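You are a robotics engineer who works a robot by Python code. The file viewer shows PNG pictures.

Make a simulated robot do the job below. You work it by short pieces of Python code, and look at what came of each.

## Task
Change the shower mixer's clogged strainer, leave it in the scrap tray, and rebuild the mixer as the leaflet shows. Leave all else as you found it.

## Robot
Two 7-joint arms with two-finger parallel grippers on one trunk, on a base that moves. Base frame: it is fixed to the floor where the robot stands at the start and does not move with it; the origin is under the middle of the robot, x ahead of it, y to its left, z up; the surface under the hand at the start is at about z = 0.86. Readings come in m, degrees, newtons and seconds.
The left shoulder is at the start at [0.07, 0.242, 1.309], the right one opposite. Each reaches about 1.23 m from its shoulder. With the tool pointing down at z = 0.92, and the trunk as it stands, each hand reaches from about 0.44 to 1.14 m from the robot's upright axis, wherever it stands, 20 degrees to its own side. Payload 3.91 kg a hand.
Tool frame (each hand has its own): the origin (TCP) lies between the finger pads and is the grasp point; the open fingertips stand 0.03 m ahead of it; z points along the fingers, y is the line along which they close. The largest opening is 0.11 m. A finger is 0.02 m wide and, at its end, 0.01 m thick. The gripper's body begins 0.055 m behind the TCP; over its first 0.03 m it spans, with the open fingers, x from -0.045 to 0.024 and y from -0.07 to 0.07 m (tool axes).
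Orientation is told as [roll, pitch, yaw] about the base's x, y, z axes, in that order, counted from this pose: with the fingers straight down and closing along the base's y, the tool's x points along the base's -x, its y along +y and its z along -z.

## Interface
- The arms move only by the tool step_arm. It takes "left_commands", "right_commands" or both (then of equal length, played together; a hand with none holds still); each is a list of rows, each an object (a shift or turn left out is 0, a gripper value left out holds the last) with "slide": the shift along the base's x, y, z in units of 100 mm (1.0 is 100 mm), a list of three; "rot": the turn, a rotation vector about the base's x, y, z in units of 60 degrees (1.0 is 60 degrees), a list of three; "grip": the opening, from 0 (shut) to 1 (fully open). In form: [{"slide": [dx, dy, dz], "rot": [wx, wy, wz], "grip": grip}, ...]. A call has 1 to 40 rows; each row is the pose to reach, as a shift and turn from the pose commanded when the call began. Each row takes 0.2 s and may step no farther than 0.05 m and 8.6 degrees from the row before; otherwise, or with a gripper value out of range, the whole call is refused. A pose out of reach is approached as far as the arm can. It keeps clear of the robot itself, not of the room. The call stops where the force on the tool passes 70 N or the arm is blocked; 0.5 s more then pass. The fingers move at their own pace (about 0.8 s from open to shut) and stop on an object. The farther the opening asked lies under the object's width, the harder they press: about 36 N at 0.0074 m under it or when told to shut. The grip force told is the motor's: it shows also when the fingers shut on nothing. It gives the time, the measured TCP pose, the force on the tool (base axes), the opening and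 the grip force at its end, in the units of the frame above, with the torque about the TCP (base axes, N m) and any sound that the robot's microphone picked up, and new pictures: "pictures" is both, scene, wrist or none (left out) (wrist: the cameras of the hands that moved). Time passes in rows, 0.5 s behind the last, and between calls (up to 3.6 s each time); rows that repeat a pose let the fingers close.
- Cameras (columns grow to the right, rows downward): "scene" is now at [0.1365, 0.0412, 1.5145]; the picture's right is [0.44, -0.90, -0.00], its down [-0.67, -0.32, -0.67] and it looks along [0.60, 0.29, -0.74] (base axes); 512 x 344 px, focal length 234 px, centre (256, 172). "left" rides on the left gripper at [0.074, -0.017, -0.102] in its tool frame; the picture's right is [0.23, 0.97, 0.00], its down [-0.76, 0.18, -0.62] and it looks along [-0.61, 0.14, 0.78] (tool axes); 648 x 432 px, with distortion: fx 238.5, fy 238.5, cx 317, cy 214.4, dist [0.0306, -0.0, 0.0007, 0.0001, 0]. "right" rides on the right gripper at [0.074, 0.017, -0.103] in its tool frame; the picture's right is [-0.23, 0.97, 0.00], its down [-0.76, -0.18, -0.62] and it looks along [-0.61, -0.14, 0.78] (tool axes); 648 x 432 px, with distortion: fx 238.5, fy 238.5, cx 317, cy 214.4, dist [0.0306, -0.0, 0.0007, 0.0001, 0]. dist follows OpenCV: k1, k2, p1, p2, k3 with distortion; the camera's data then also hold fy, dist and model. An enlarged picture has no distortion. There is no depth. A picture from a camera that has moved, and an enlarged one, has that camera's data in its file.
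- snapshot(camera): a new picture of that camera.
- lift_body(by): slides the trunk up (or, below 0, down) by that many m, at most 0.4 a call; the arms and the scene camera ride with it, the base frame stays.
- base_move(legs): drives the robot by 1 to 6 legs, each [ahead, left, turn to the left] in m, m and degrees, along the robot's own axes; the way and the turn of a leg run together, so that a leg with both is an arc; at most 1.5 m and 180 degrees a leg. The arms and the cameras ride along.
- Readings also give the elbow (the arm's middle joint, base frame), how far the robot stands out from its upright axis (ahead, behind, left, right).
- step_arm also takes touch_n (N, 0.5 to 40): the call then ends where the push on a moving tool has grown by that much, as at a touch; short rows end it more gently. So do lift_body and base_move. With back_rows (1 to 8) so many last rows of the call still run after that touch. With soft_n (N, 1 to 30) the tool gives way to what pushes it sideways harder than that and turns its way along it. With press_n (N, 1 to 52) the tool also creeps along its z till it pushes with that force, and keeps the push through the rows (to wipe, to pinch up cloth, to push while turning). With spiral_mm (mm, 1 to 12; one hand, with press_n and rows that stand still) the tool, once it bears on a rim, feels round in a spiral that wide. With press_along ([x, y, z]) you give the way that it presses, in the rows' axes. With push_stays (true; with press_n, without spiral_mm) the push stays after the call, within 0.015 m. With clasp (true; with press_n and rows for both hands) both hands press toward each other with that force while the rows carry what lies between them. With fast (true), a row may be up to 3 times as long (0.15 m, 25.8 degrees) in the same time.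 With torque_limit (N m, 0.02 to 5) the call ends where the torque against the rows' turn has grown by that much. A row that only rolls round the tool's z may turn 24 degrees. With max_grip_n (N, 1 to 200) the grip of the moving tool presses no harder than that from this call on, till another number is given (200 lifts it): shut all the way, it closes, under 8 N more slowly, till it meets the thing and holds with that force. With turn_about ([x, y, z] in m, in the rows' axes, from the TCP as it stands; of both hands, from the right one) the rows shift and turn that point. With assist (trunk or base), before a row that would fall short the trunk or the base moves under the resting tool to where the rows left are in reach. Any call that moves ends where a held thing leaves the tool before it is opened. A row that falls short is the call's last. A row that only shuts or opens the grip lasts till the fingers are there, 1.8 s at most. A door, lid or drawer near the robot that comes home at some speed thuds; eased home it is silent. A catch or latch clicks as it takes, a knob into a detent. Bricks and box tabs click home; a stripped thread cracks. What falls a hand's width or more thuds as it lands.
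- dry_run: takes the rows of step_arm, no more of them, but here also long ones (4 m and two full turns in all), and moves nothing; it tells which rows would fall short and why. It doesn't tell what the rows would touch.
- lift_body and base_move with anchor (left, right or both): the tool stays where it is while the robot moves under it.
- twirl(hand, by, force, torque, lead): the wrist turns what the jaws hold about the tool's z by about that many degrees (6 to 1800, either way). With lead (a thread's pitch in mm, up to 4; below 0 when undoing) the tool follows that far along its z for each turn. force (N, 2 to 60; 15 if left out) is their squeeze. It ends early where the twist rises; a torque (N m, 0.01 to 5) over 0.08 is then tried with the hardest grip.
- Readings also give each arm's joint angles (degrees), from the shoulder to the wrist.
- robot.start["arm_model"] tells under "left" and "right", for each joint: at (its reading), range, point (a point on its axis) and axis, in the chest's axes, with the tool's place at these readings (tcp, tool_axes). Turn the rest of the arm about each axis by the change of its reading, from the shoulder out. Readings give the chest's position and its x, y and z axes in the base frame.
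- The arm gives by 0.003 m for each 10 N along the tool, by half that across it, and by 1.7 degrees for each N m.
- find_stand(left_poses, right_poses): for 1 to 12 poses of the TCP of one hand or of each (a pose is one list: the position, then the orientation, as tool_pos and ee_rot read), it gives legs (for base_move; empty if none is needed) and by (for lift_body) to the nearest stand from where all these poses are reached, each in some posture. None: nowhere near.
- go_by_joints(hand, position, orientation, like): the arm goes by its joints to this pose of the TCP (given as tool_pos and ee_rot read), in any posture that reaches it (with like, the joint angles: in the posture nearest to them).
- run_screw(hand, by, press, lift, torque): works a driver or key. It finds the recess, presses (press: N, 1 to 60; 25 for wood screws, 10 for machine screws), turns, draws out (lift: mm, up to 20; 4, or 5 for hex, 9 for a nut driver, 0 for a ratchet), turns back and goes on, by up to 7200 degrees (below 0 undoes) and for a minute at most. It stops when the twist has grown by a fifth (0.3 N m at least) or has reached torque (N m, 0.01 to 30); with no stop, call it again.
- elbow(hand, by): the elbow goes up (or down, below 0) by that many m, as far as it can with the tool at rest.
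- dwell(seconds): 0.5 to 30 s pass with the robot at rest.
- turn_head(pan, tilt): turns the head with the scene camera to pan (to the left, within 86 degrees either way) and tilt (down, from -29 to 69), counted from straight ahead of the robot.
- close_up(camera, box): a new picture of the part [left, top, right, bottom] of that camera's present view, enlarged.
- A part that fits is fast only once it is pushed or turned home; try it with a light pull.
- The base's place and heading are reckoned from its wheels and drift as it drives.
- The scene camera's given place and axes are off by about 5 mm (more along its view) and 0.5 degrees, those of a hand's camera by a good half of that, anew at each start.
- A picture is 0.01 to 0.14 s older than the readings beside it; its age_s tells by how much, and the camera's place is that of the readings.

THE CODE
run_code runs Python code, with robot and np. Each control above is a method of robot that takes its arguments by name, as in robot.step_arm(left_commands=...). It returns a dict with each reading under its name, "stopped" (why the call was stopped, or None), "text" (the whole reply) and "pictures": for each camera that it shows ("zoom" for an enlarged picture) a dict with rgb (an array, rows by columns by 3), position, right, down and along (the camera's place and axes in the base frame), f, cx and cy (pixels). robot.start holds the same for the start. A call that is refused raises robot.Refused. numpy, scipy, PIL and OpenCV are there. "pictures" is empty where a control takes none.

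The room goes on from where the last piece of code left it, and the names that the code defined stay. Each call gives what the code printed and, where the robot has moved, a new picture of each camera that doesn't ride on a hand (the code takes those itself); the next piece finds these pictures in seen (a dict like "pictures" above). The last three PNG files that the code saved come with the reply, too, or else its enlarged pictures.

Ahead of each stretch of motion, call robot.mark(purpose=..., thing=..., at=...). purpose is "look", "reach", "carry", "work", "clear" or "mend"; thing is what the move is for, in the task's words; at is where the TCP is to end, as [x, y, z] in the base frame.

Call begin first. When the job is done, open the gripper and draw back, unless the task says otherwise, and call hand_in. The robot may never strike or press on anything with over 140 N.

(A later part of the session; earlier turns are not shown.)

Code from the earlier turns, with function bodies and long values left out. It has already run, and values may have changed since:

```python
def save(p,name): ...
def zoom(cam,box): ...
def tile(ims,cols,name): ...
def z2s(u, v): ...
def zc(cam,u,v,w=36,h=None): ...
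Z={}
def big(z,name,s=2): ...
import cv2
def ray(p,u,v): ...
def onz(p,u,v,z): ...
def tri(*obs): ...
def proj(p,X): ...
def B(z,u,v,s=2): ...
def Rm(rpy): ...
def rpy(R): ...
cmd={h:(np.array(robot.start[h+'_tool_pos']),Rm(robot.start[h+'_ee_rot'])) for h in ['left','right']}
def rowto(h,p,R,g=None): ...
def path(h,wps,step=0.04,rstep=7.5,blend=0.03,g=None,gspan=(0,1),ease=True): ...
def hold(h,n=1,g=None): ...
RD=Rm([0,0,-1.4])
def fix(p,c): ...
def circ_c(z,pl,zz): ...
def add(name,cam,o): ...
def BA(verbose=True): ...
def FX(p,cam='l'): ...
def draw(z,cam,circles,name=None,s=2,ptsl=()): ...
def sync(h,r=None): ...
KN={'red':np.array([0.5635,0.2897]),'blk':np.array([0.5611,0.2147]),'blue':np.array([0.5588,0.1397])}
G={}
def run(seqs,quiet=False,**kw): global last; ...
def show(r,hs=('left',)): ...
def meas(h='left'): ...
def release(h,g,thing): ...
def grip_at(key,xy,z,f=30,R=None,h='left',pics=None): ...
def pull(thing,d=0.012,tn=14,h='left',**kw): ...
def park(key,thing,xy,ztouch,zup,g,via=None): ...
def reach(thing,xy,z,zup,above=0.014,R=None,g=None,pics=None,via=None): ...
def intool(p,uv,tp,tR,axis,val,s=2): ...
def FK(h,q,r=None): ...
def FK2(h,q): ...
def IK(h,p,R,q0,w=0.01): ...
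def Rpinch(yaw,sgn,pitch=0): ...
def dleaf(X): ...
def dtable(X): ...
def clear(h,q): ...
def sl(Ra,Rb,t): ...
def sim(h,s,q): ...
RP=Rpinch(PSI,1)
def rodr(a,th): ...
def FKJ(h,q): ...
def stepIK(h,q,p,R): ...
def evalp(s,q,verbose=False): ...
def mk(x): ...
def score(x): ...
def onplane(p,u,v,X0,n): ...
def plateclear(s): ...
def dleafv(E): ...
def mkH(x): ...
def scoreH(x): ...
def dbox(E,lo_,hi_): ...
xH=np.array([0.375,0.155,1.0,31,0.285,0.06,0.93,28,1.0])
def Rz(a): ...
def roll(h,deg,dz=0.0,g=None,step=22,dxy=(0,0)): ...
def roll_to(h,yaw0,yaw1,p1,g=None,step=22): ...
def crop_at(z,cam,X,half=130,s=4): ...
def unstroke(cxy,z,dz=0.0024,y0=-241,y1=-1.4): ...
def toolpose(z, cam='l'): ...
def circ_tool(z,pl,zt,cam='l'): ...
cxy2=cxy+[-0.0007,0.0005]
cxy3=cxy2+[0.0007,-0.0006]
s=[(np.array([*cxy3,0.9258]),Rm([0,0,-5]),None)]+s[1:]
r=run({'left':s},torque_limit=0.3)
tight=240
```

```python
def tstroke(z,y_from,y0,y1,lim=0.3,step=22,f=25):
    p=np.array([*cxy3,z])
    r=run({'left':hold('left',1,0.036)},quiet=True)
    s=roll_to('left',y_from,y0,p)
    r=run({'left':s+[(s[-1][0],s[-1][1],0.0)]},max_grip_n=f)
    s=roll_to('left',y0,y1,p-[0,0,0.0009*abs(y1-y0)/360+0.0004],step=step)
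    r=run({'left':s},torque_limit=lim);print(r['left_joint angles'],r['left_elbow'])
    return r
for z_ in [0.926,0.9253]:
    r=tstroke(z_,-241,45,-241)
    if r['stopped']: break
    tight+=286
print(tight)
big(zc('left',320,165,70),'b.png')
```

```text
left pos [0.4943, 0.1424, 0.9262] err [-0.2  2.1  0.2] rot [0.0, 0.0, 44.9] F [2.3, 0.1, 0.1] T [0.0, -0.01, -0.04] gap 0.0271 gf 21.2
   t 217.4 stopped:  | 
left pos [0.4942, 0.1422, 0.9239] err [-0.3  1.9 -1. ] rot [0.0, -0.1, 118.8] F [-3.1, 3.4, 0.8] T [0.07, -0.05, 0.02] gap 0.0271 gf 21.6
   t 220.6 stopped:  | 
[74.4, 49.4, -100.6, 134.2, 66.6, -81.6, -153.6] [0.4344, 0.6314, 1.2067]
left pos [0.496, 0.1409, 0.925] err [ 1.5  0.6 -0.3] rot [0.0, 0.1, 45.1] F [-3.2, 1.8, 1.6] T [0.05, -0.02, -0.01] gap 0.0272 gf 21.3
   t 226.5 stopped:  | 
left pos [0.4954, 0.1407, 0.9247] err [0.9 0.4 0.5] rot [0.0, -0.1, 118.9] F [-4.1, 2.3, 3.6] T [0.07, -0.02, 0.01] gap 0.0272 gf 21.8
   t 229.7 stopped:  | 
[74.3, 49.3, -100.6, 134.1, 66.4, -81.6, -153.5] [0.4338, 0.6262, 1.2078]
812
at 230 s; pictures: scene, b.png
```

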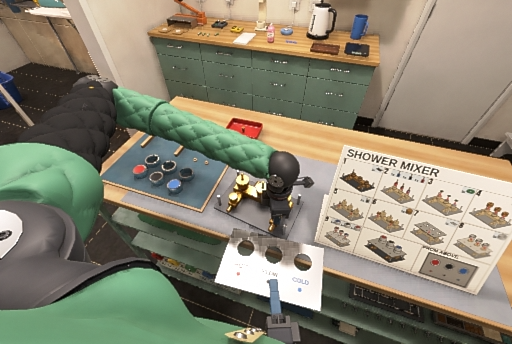

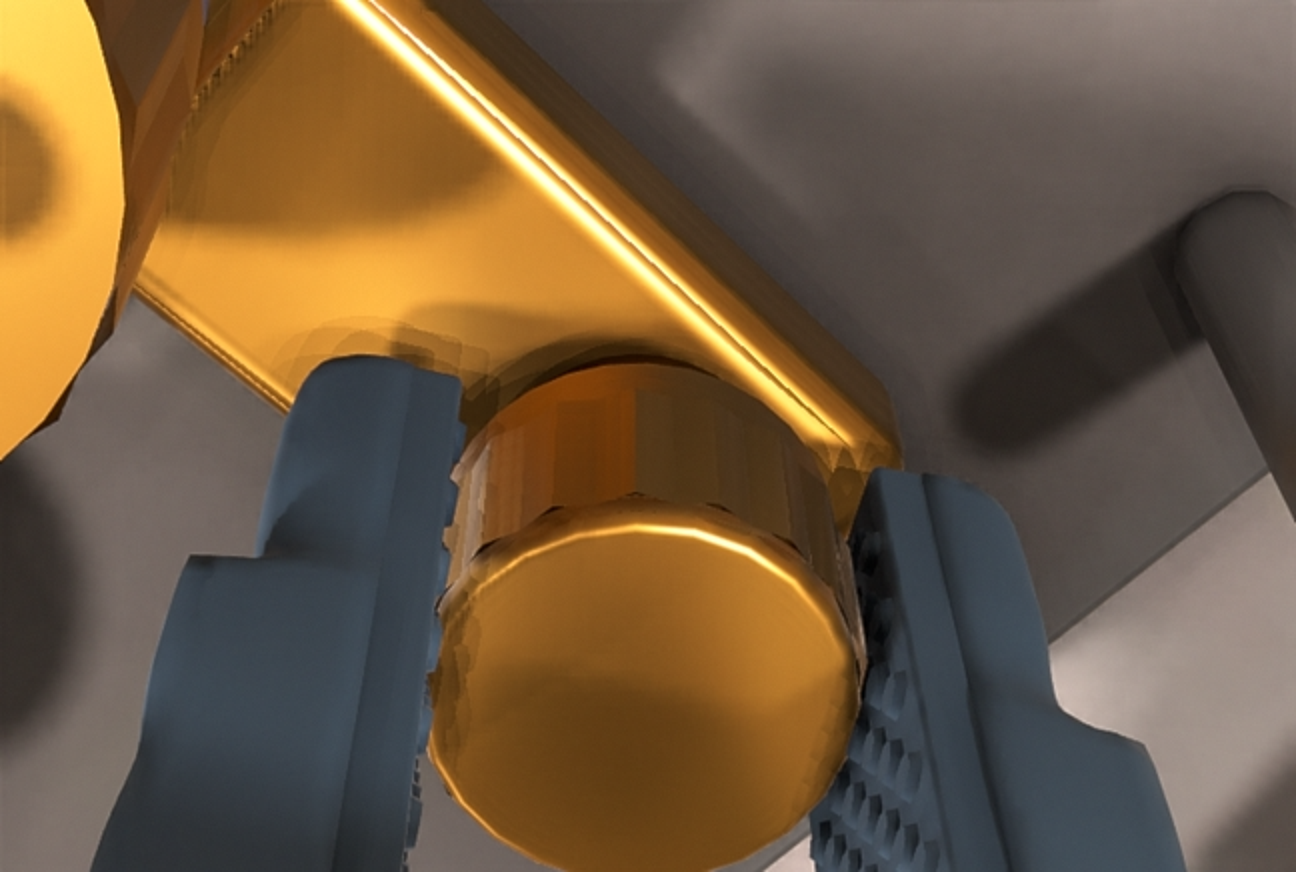

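```python
r=tstroke(0.9245,-241,50,-245,lim=0.3,step=12,f=30)
print(r['text'])
big(zc('left',320,165,70),'b.png')
```

```text
left pos [0.4953, 0.1421, 0.9238] err [ 0.8  1.8 -0.7] rot [-0.1, 0.2, 50.0] F [-1.7, 0.3, 0.2] T [-0.06, 0.03, -0.03] gap 0.0265 gf 23.2
   t 235.1 stopped:  | 
left pos [0.4949, 0.1414, 0.9225] err [ 0.4  1.1 -0.9] rot [-0.1, -0.2, 115.0] F [-3.9, 4.4, 0.5] T [0.05, -0.01, 0.14] gap 0.0264 gf 28.5
   t 241.1 stopped:  | 
[74.4, 49.2, -100.9, 134.1, 66.3, -81.6, -157.3] [0.4352, 0.6288, 1.2072]
time_s: 241.1
left_tool_pos: [0.4949, 0.1414, 0.9225]
left_ee_rot: [-0.1, -0.2, 115.0]
left_contact_force: [-3.9, 4.4, 0.5]
left_ft_torque: [0.05, -0.01, 0.14]
left_finger_gap: 0.0264
left_finger_force: 28.5
left_joint angles: [74.4, 49.2, -100.9, 134.1, 66.3, -81.6, -157.3]
left_elbow: [0.4352, 0.6288, 1.2072]
right_tool_pos: [0.2841, 0.0594, 0.9326]
right_ee_rot: [89.8, -0.2, -61.9]
right_contact_force: [1.1, -0.1, -2.0]
right_ft_torque: [-0.06, 0.1, 0.0]
right_finger_gap: 0.0046
right_finger_force: 35.3
right_joint angles: [9.6, 35.3, -93.4, 138.5, -76.8, -67.0, 166.0]
right_elbow: [0.1432, -0.5238, 0.8598]
left joints allow a turn about the tool's z of: [20.0, -350.0]
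trunk travel left (down, up): [-0.761, 0.179]
robot x, y, heading: [0.0022, -0.0042, -0.0]
stands out: [0.566, 0.27, 0.715, 0.602]
chest position: [0.0073, 0.0023, 1.3168]
chest axes: [[1.0, 0.0001, -0.005], [-0.0001, 1.0, -0.0016], [0.005, 0.0016, 1.0]]
head pan, tilt: [25.9, 47.3]
at 241 s; pictures: scene, b.png
```

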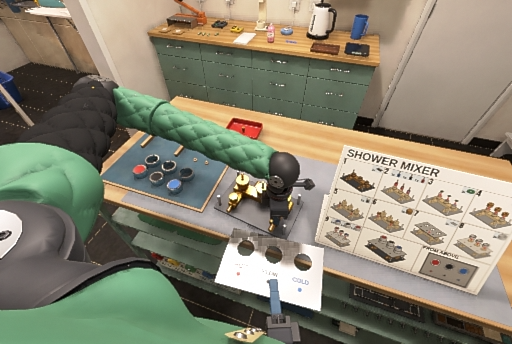

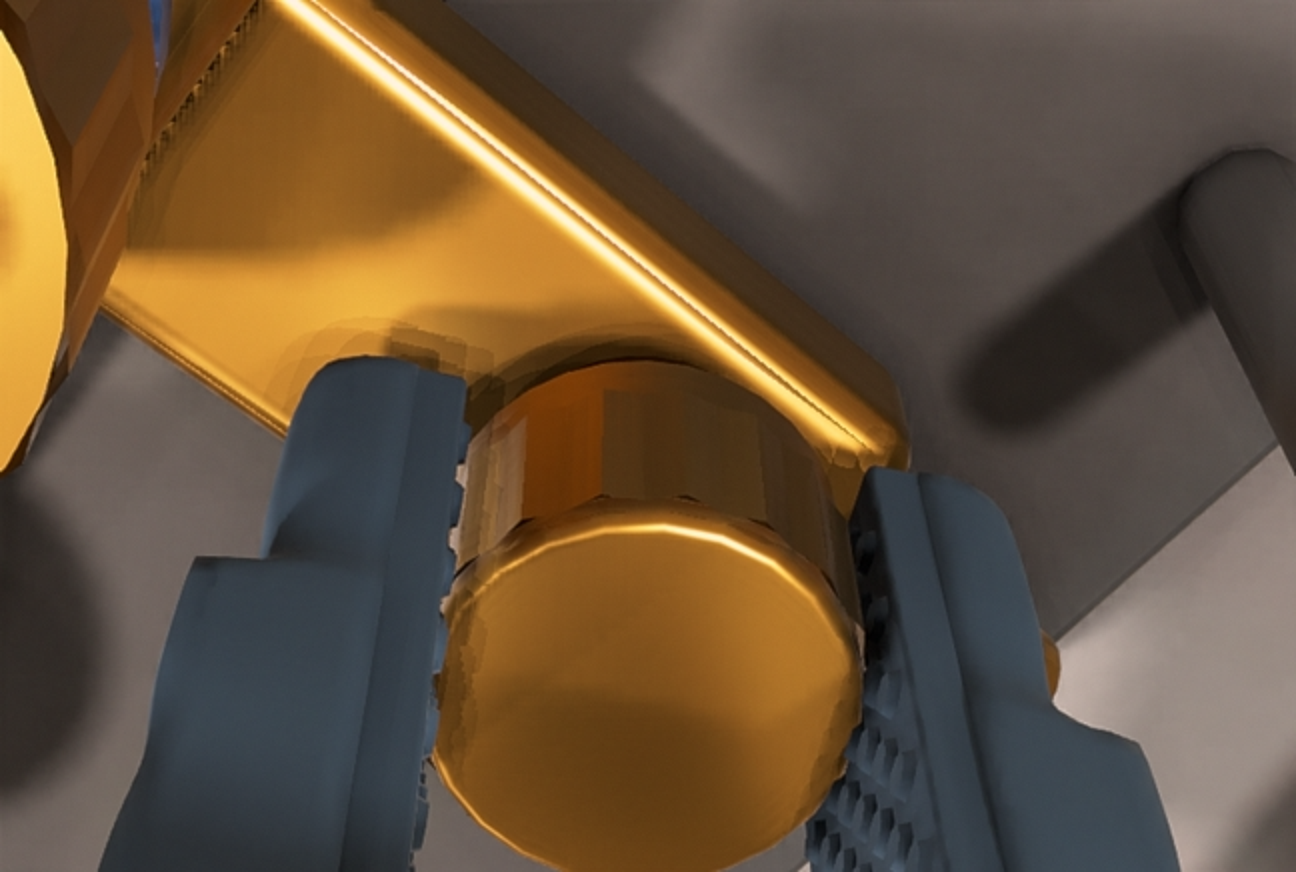

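```python
r=tstroke(0.924,-245,35,-65,lim=0.3,step=5,f=36)
print(r['text'])
big(zc('left',320,165,70),'b.png')
```

```text
left pos [0.4939, 0.1412, 0.9227] err [-0.6  0.9 -1.3] rot [-0.1, 0.1, 35.1] F [-3.3, 1.1, 0.2] T [-0.04, 0.06, 0.02] gap 0.0264 gf 36.3
   t 245.9 stopped:  | 
left pos [0.4939, 0.1414, 0.9227] err [0. 0. 0.] rot [-0.1, 0.0, 5.3] F [-1.1, -0.5, 1.0] T [-0.01, -0.03, -0.03] gap 0.0263 gf 36.0
   t 249.8 stopped: stopped in row 7 (left hand): the torque grew by the amount asked; the commanded pose is now the measured one | 
[45.8, 47.8, -69.4, 134.1, 59.6, -99.2, 83.6] [0.3556, 0.6237, 1.0541]
time_s: 249.8
left_tool_pos: [0.4939, 0.1414, 0.9227]
left_ee_rot: [-0.1, 0.0, 5.3]
left_contact_force: [-1.1, -0.5, 1.0]
left_ft_torque: [-0.01, -0.03, -0.03]
left_finger_gap: 0.0263
left_finger_force: 36.0
left_joint angles: [45.8, 47.8, -69.4, 134.1, 59.6, -99.2, 83.6]
left_elbow: [0.3556, 0.6237, 1.0541]
right_tool_pos: [0.2844, 0.0587, 0.9325]
right_ee_rot: [89.8, -0.2, -61.9]
right_contact_force: [-0.9, -0.4, -1.6]
right_ft_torque: [-0.04, 0.11, 0.02]
right_finger_gap: 0.0046
right_finger_force: 36.5
right_joint angles: [9.6, 35.3, -93.4, 138.5, -76.8, -67.0, 166.0]
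right_elbow: [0.1443, -0.5261, 0.8618]
left joints allow a turn about the tool's z of: [270.0, -100.0]
trunk travel left (down, up): [-0.762, 0.178]
robot x, y, heading: [0.0022, -0.0042, -0.0]
stands out: [0.546, 0.27, 0.71, 0.602]
chest position: [0.0051, 0.0004, 1.3153]
chest axes: [[1.0, -0.0002, -0.005], [0.0002, 1.0, -0.0008], [0.005, 0.0008, 1.0]]
head pan, tilt: [25.9, 47.3]
stopped in row 7 (left hand): the torque grew by the amount asked; the commanded pose is now the measured one
at 250 s; pictures: scene, b.png
```

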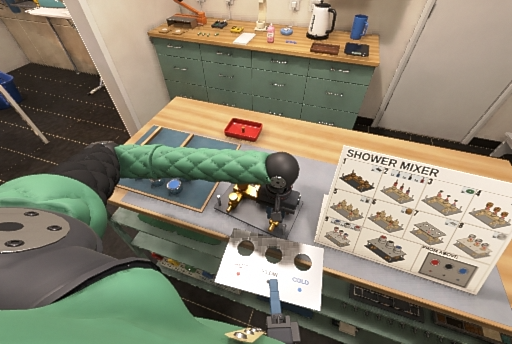

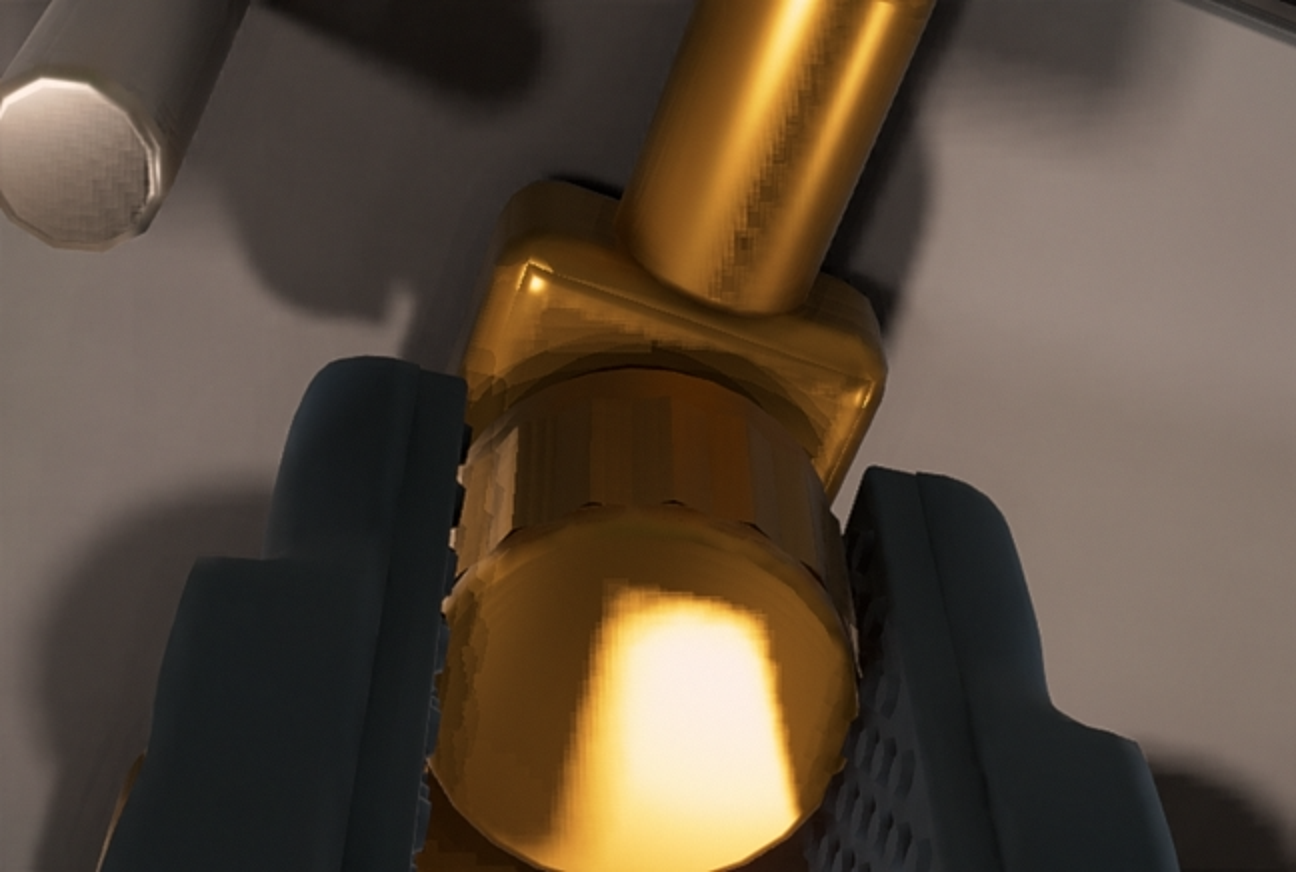

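```python
release('left',0.040,'cold strainer cap')
pcb=G['c_blue']['parkcmd'];p=cmd['left'][0]
sL=path('left',[([p[0],p[1],0.995],None),([0.51,0.40,1.0],RD),([pcb[0],pcb[1],0.985],RD),([pcb[0],pcb[1],0.95],RD)],blend=0.025,g=0.066,gspan=(0.35,1))
PH=np.array([0.4685,0.1973])
sR=path('right',[(xH[0:3],Rpinch(xH[3],1)),([*PH,1.0],RP),([*PH,0.972],RP)],blend=0.02,step=0.03,rstep=6)
print(len(sL),len(sR),[np.round(v[0],2) for v in sL])
k=9
sR2=hold('right',k)+sR
dr=robot.dry_run(right_commands=[rowto('right',*v) for v in sR])['text'];print(dr);assert dr.startswith('every')
robot.mark(purpose='carry',thing='cover plate',at=[*PH,0.921])
r=run({'left':sL,'right':sR2})
Z['pl2']=zc('scene',258,195,60);big(Z['pl2'],'a.png');Z['rp3']=zc('right',300,110,160);big(Z['rp3'],'b.png')
```

```text
13 11 [array([0.49, 0.14, 0.94]), array([0.49, 0.14, 0.98]), array([0.5 , 0.18, 1.  ]), array([0.5 , 0.22, 1.  ]), array([0.5 , 0.25, 1.  ]), array([0.5 , 0.29, 1.  ]), array([0.51, 0.33, 1.  ]), array([0.51, 0.37, 1.  ]), array([0.51, 0.41, 1.  ]), array([0.52, 0.45, 0.99]), array([0.53, 0.48, 0.99]), array([0.54, 0.51, 0.97]), array([0.54, 0.51, 0.95])]
every row is in reach
left pos [0.5348, 0.5092, 0.9495] err [-0.2 -0.8 -0.5] rot [0.1, -0.1, -1.6] F [0.2, -0.6, 0.0] T [0.03, -0.04, 0.0] gap 0.0662 gf 0.0
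right pos [0.4672, 0.1977, 0.9733] err [-1.3  0.4  1.3] rot [89.9, -0.2, -74.9] F [-0.2, 0.1, -2.0] T [-0.04, 0.09, 0.01] gap 0.0046 gf 36.1
   t 255.2 stopped:  |
at 255 s; pictures: scene, a.png, b.png
```

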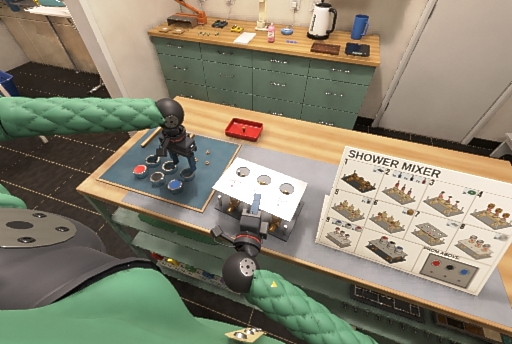

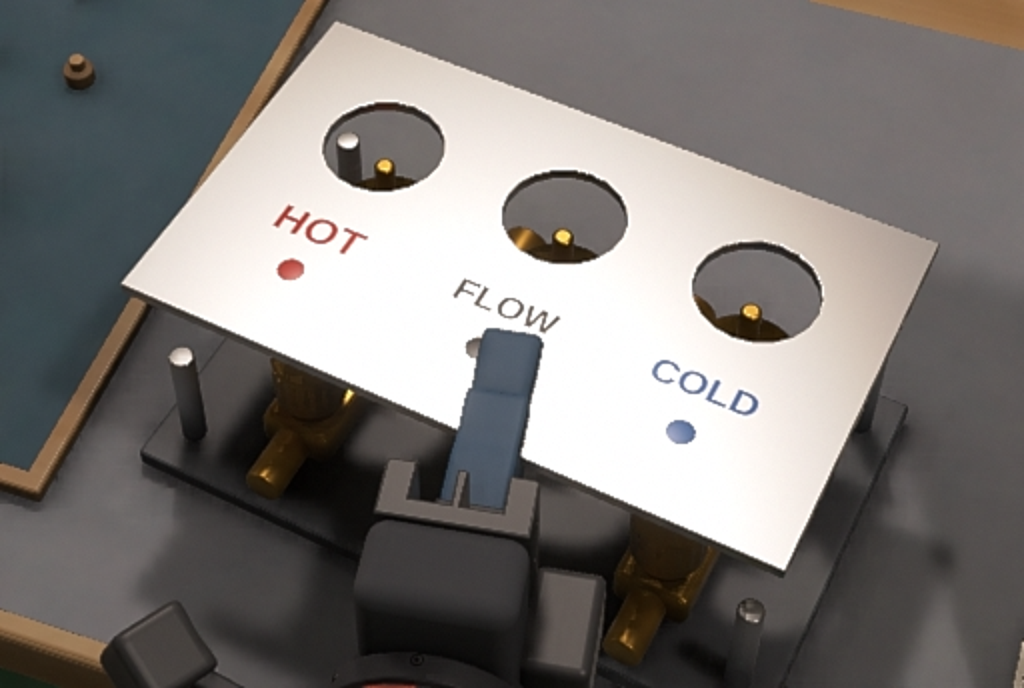

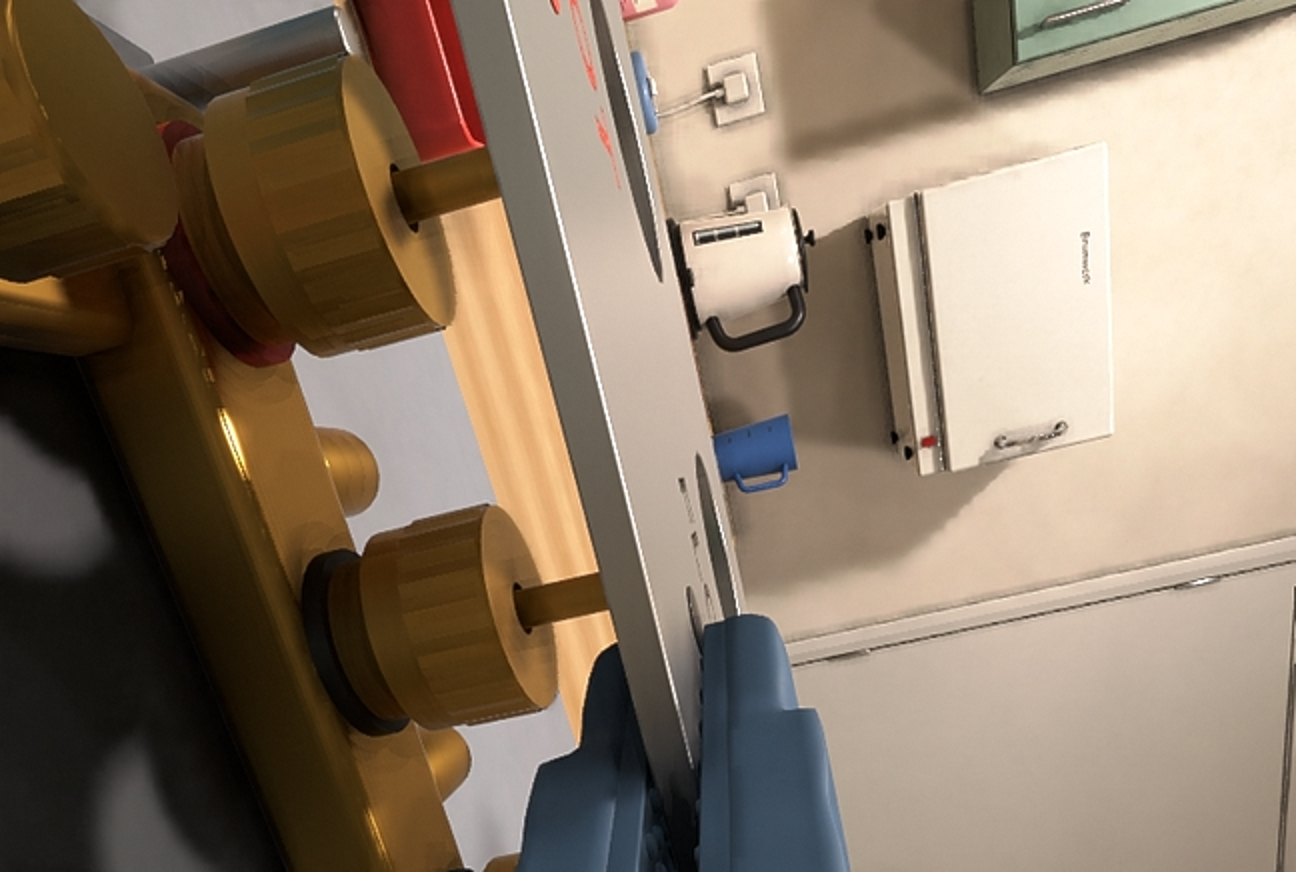

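```python
r=run({'right':path('right',[([*PH,0.9398],RP)],step=0.012)})
Z['pl3']=zc('scene',258,205,60);Z['rp4']=zc('right',300,110,160)
def blend(a,b,name):
    ga=cv2.cvtColor(np.asarray(a['rgb']).astype(np.uint8),cv2.COLOR_RGB2GRAY);gb=cv2.cvtColor(np.asarray(b['rgb']).astype(np.uint8),cv2.COLOR_RGB2GRAY)
    big({'rgb':np.stack([ga,gb,gb],-1)},name)
blend(Z['pl1'],Z['pl3'],'a.png');blend(Z['rp1'],Z['rp4'],'b.png')
def shift(a,b,u,v,h=25,m=12):
    ga=cv2.cvtColor(np.asarray(a['rgb']).astype(np.uint8),cv2.COLOR_RGB2GRAY);gb=cv2.cvtColor(np.asarray(b['rgb']).astype(np.uint8),cv2.COLOR_RGB2GRAY)
    ga=cv2.resize(ga,None,fx=4,fy=4,interpolation=cv2.INTER_CUBIC);gb=cv2.resize(gb,None,fx=4,fy=4,interpolation=cv2.INTER_CUBIC)
    u,v,h,m=int(u*2),int(v*2),h*2,m*2
    T=ga[v-h:v+h,u-h:u+h];S=gb[max(v-h-m,0):v+h+m,max(u-h-m,0):u+h+m];R_=cv2.matchTemplate(S,T,cv2.TM_CCOEFF_NORMED);_,mx,_,loc=cv2.minMaxLoc(R_)
    return (loc[0]+max(u-h-m,0)-(u-h))/2,(loc[1]+max(v-h-m,0)-(v-h))/2,round(mx,2)
for nm,uv in [('stem hot',(384,85)),('stem cold',(751,228)),('HOT',(325,195)),('COLD',(697,350)),('pipe h',(268,385)),('pipe c',(628,550)),('corner',(915,212))]:
    print(nm,shift(Z['pl1'],Z['pl3'],*uv,h=18 if 'stem' in nm else 30))
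```

```text
right pos [0.4676, 0.1965, 0.9412] err [-0.9 -0.8  1.4] rot [89.9, -0.2, -74.9] F [-0.7, 0.1, -1.8] T [-0.07, 0.12, 0.01] gap 0.0046 gf 35.8
   t 256.4 stopped:  | 
stem hot (0.5, 6.0, 0.96)
stem cold (-1.0, 6.5, 0.94)
HOT (1.5, 5.5, 0.99)
COLD (1.5, 4.0, 0.99)
pipe h (1.5, 5.5, 0.97)
pipe c (0.0, 5.5, 0.93)
corner (0.5, 3.0, 0.99)
at 256 s; pictures: scene, a.png, b.png
```

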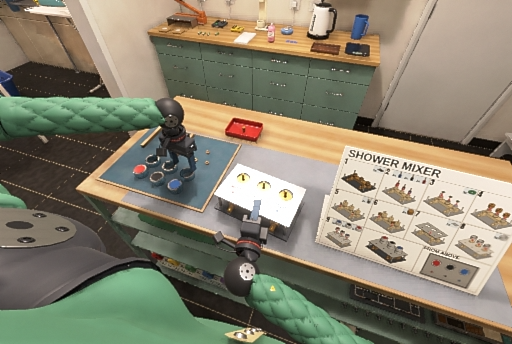

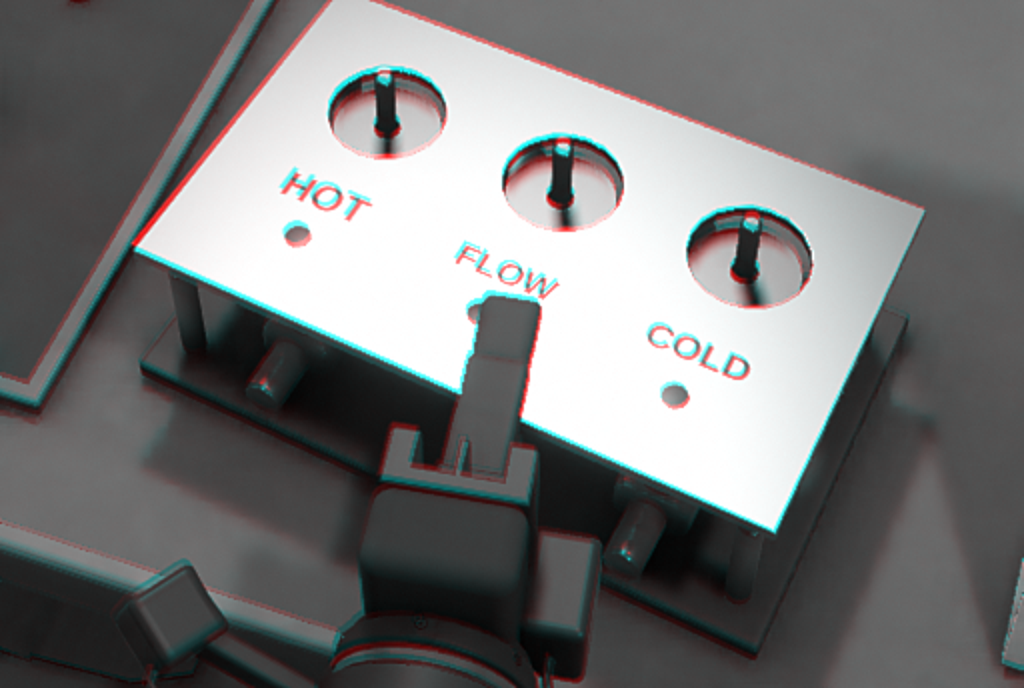

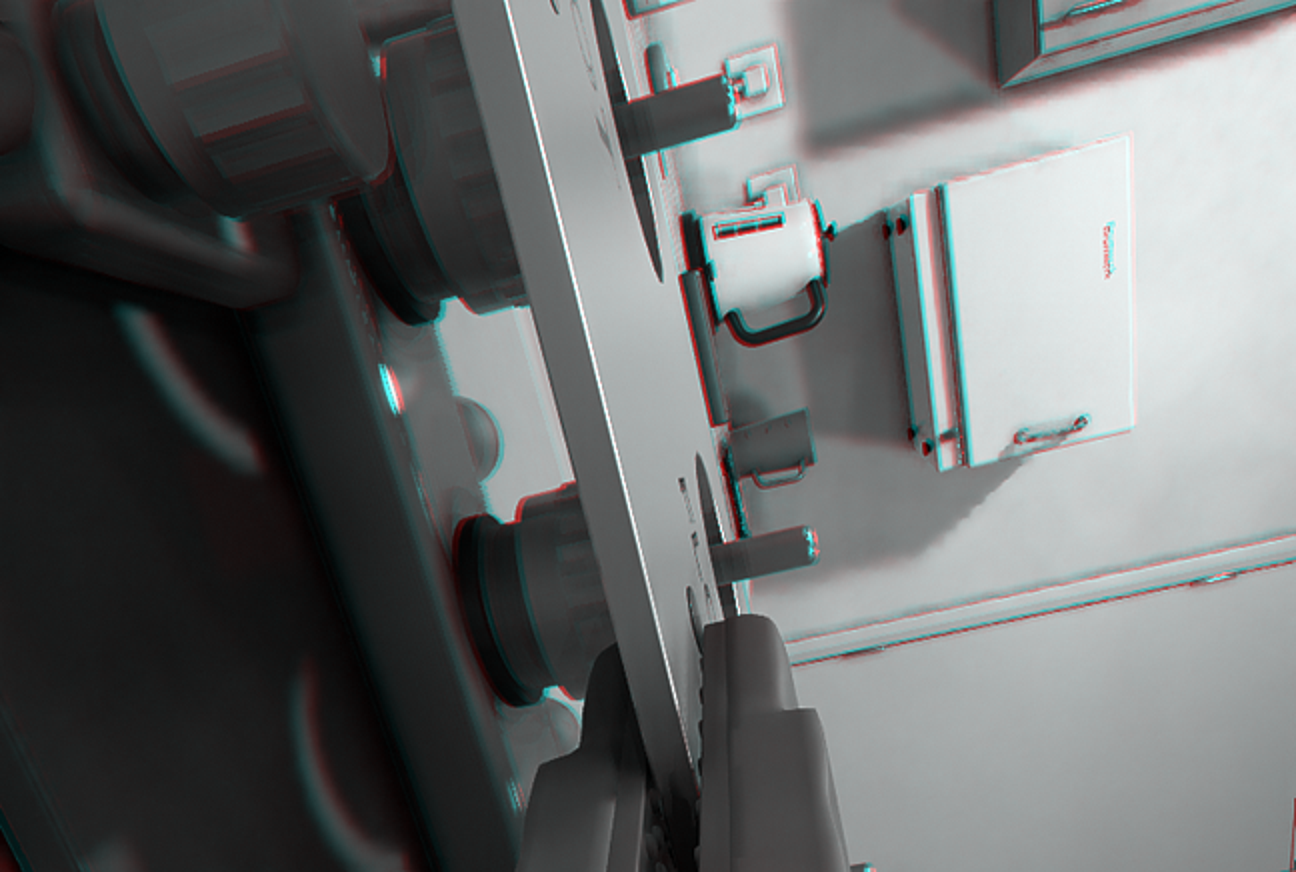

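```python
r=run({'right':path('right',[([*PH,0.9165],RP)],step=0.003,ease=False)},touch_n=5)
Z['pl4']=zc('scene',258,205,60);Z['rp5']=zc('right',300,110,160)
blend(Z['pl0'],Z['pl4'],'a.png');blend(Z['rp0'],Z['rp5'],'b.png')
```

```text
right pos [0.4677, 0.1977, 0.9334] err [-0.8  0.4  0. ] rot [90.1, -0.5, -75.0] F [-0.3, 0.9, -1.9] T [-0.01, 0.14, -0.01] gap 0.0046 gf 36.1
   t 257.9 stopped: stopped in row 5 (right hand): the force on the tool changed by as much as was asked; the commanded pose now l |
at 258 s; pictures: scene, a.png, b.png
```

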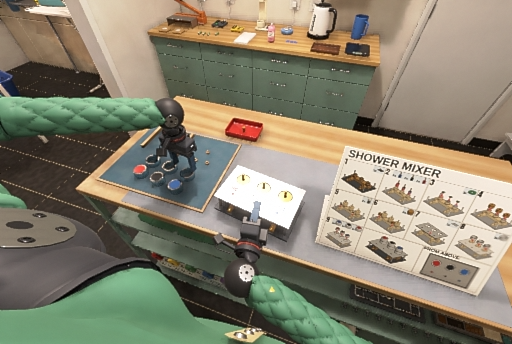

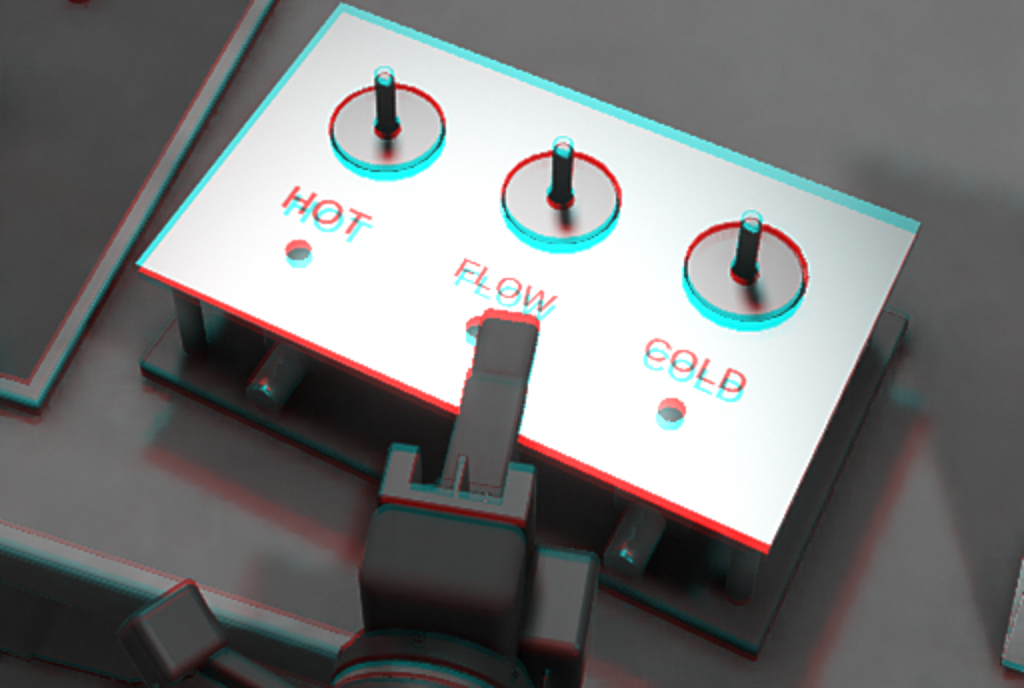

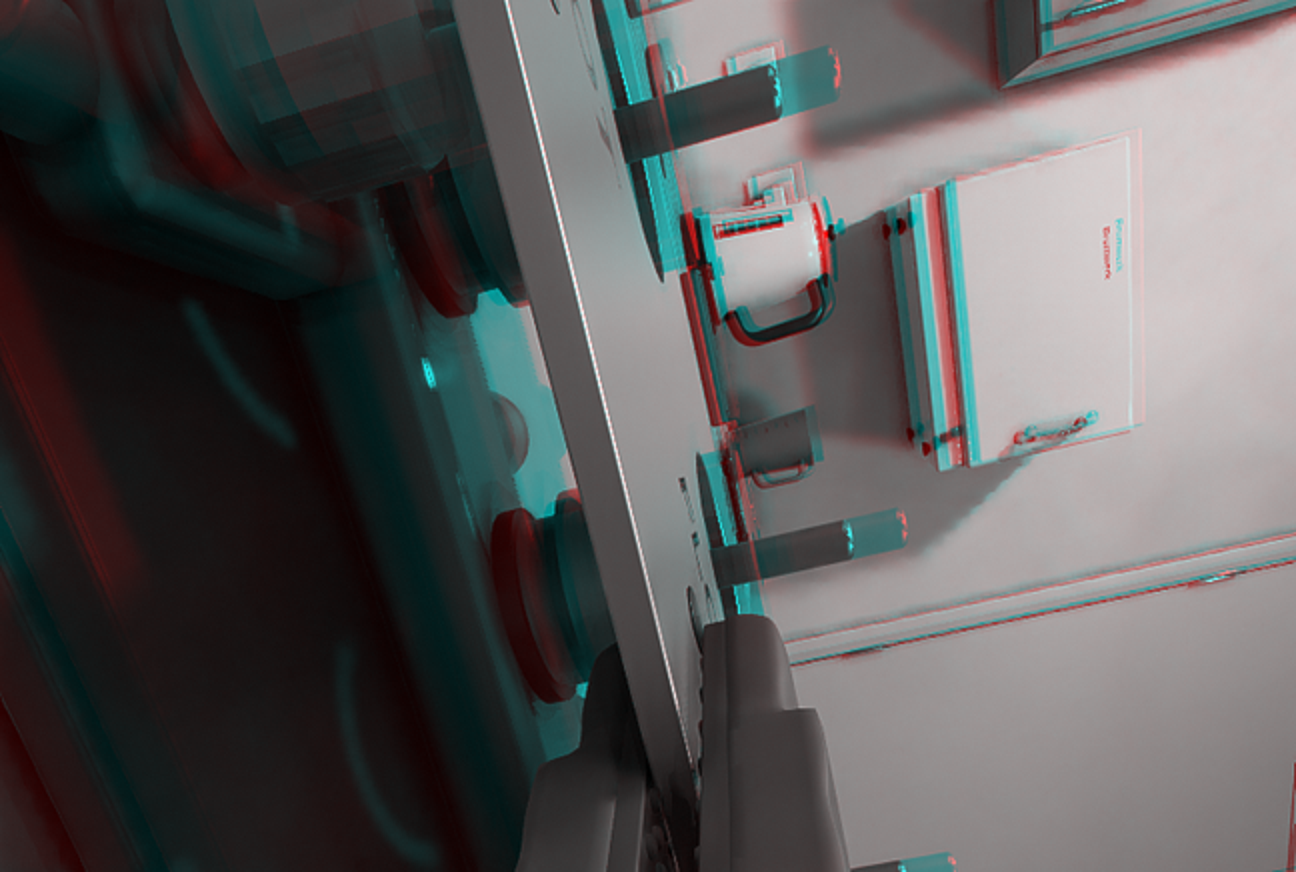

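```python
Sx=FX(seen['scene'],'s')
hs=[zc('scene',*proj(Sx,[*KN[k],0.93]),w=14) for k in ['red','blk','blue']]
tile(hs,3,'a.png')
Z['hl']=zc('left',70,110,70);big(Z['hl'],'b.png')
Z['pl4b']=zc('scene',265,188,42);big(Z['pl4b'],'c.png',3)
print(hs[0]['f'])
```

```text
3750.7
at 258 s; pictures: a.png, b.png, c.png
```

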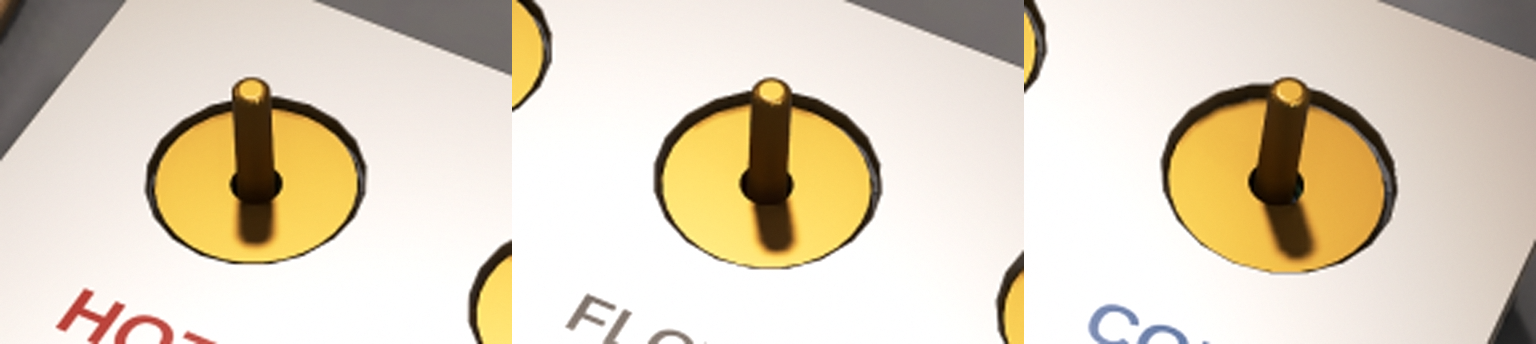

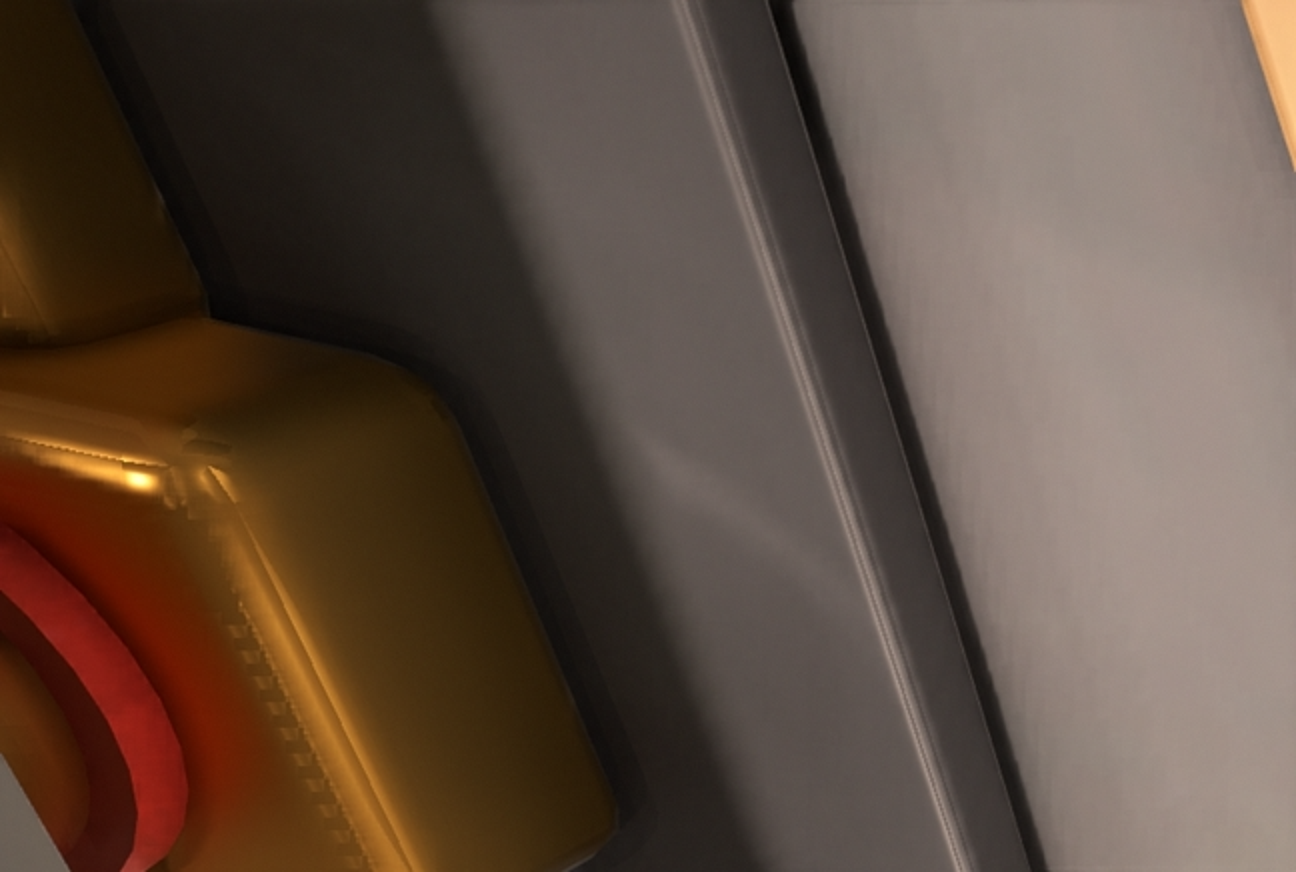

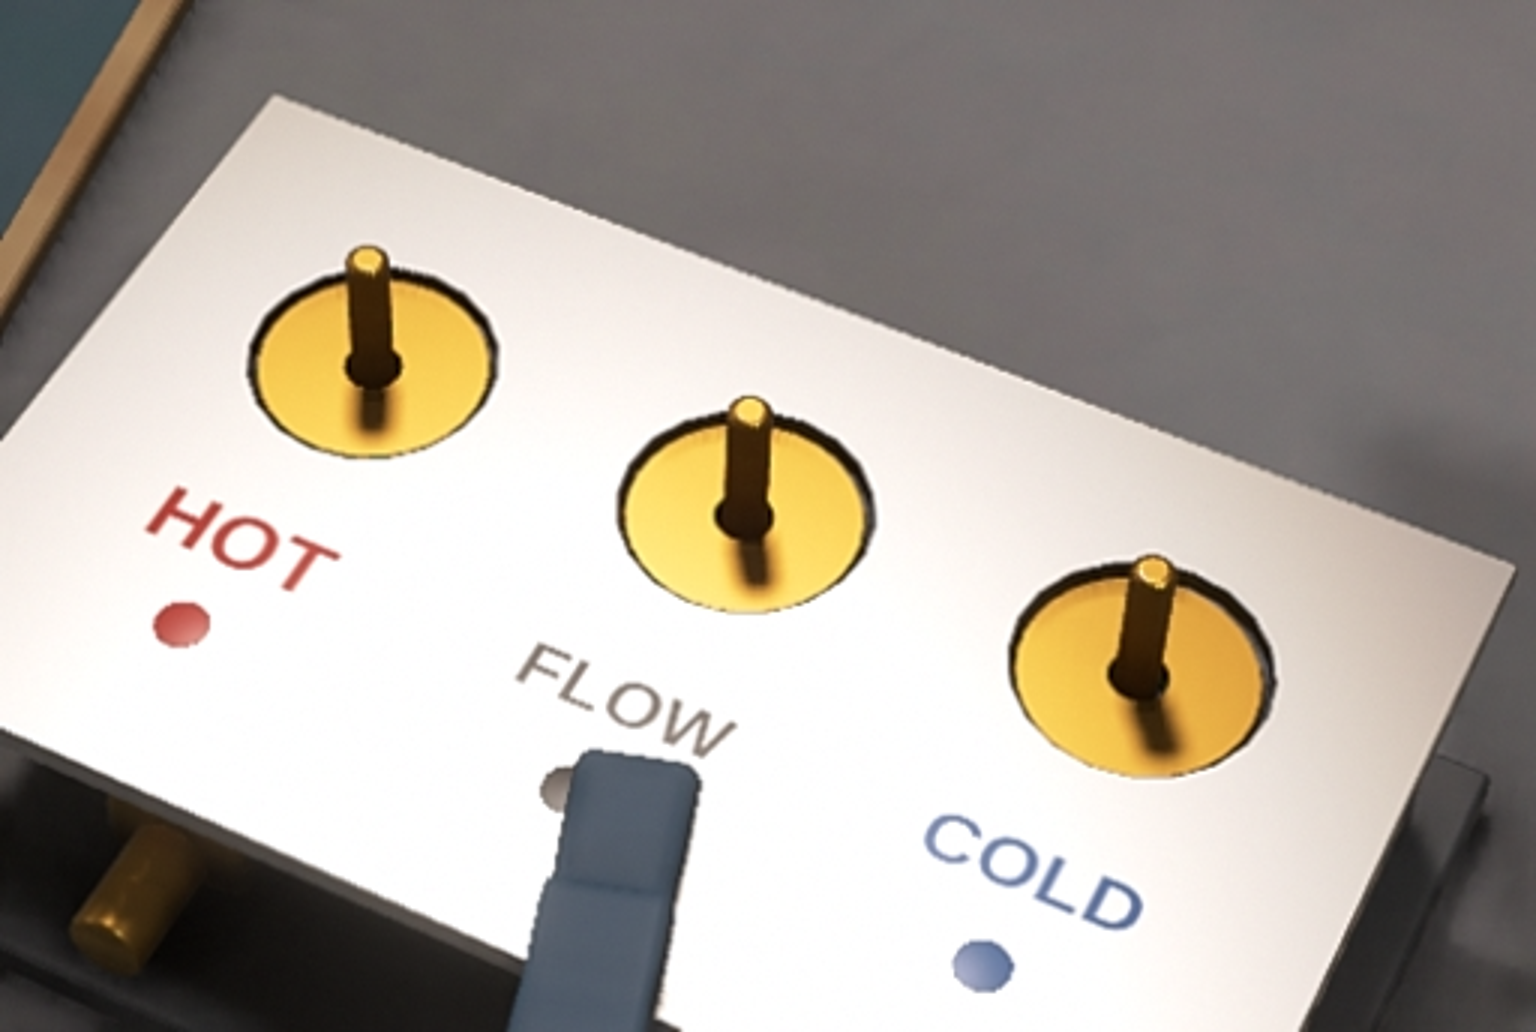

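```python
hs=[zc('scene',*proj(Sx,[*KN[k],0.93]),w=10) for k in ['red','blk','blue']]
def fitc(P):
    A=np.c_[2*P,np.ones(len(P))];s=np.linalg.lstsq(A,(P**2).sum(1),rcond=None)[0];return np.array([s[0],s[1],np.sqrt(s[2]+s[0]**2+s[1]**2)])
def hole_fit(z,c,ztop,znut):
    q=FX(z,'s');im=np.asarray(z['rgb']).astype(float)
    from scipy.ndimage import map_coordinates as mc
    P=[];N=[]
    for a in np.radians(np.arange(0,360,5)):
        rs=np.arange(0.028,0.016,-0.00005);uv=proj(q,np.c_[c[0]+rs*np.cos(a),c[1]+rs*np.sin(a),0*rs+ztop])
        b=mc(im[...,2],[uv[:,1],uv[:,0]],order=1,mode='nearest');i=np.argmax(b<0.7*np.median(b[:30]))
        if 30<i<len(rs)-1: P.append([c[0]+rs[i]*np.cos(a),c[1]+rs[i]*np.sin(a)])
    P=np.array(P)
    for it in range(3):
        f=fitc(P);e=np.abs(np.linalg.norm(P-f[:2],axis=1)-f[2]);P=P[e<max(0.0003,np.percentile(e,80))]
    for a in np.radians(np.r_[np.arange(-75,-5,4),np.arange(50,125,4)]):
        rs=np.arange(0.012,0.025,0.00005);uv=proj(q,np.c_[c[0]+rs*np.cos(a),c[1]+rs*np.sin(a),0*rs+znut])
        b=mc(im[...,0],[uv[:,1],uv[:,0]],order=1,mode='nearest');i=np.argmax(b<0.6*np.median(b[:60]))
        if 60<i<len(rs)-1: N.append([c[0]+rs[i]*np.cos(a),c[1]+rs[i]*np.sin(a)])
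    return fitc(P),fitc(np.array(N)),len(P),len(N)
for z,k in zip(hs,['red','blk','blue']):
    h_,n_,a,b=hole_fit(z,KN[k],0.9315,0.9275);print(k,h_,n_,a,b,'hole-nut mm',np.round((h_-n_)*1000,2))
tile(hs,3,'a.png')
Z['rp5b']=zc('right',325,110,80);big(Z['rp5b'],'b.png')
```

```text
red [0.5608 0.2883 0.0228] [0.5624 0.2893 0.021 ] 57 36 hole-nut mm [-1.6  -0.99  1.83]
blk [0.5588 0.2138 0.0228] [0.56   0.2145 0.0209] 57 37 hole-nut mm [-1.22 -0.65  1.89]
blue [0.5567 0.1393 0.0228] [0.5574 0.1396 0.021 ] 65 37 hole-nut mm [-0.72 -0.29  1.82]
at 258 s; pictures: a.png, b.png
```

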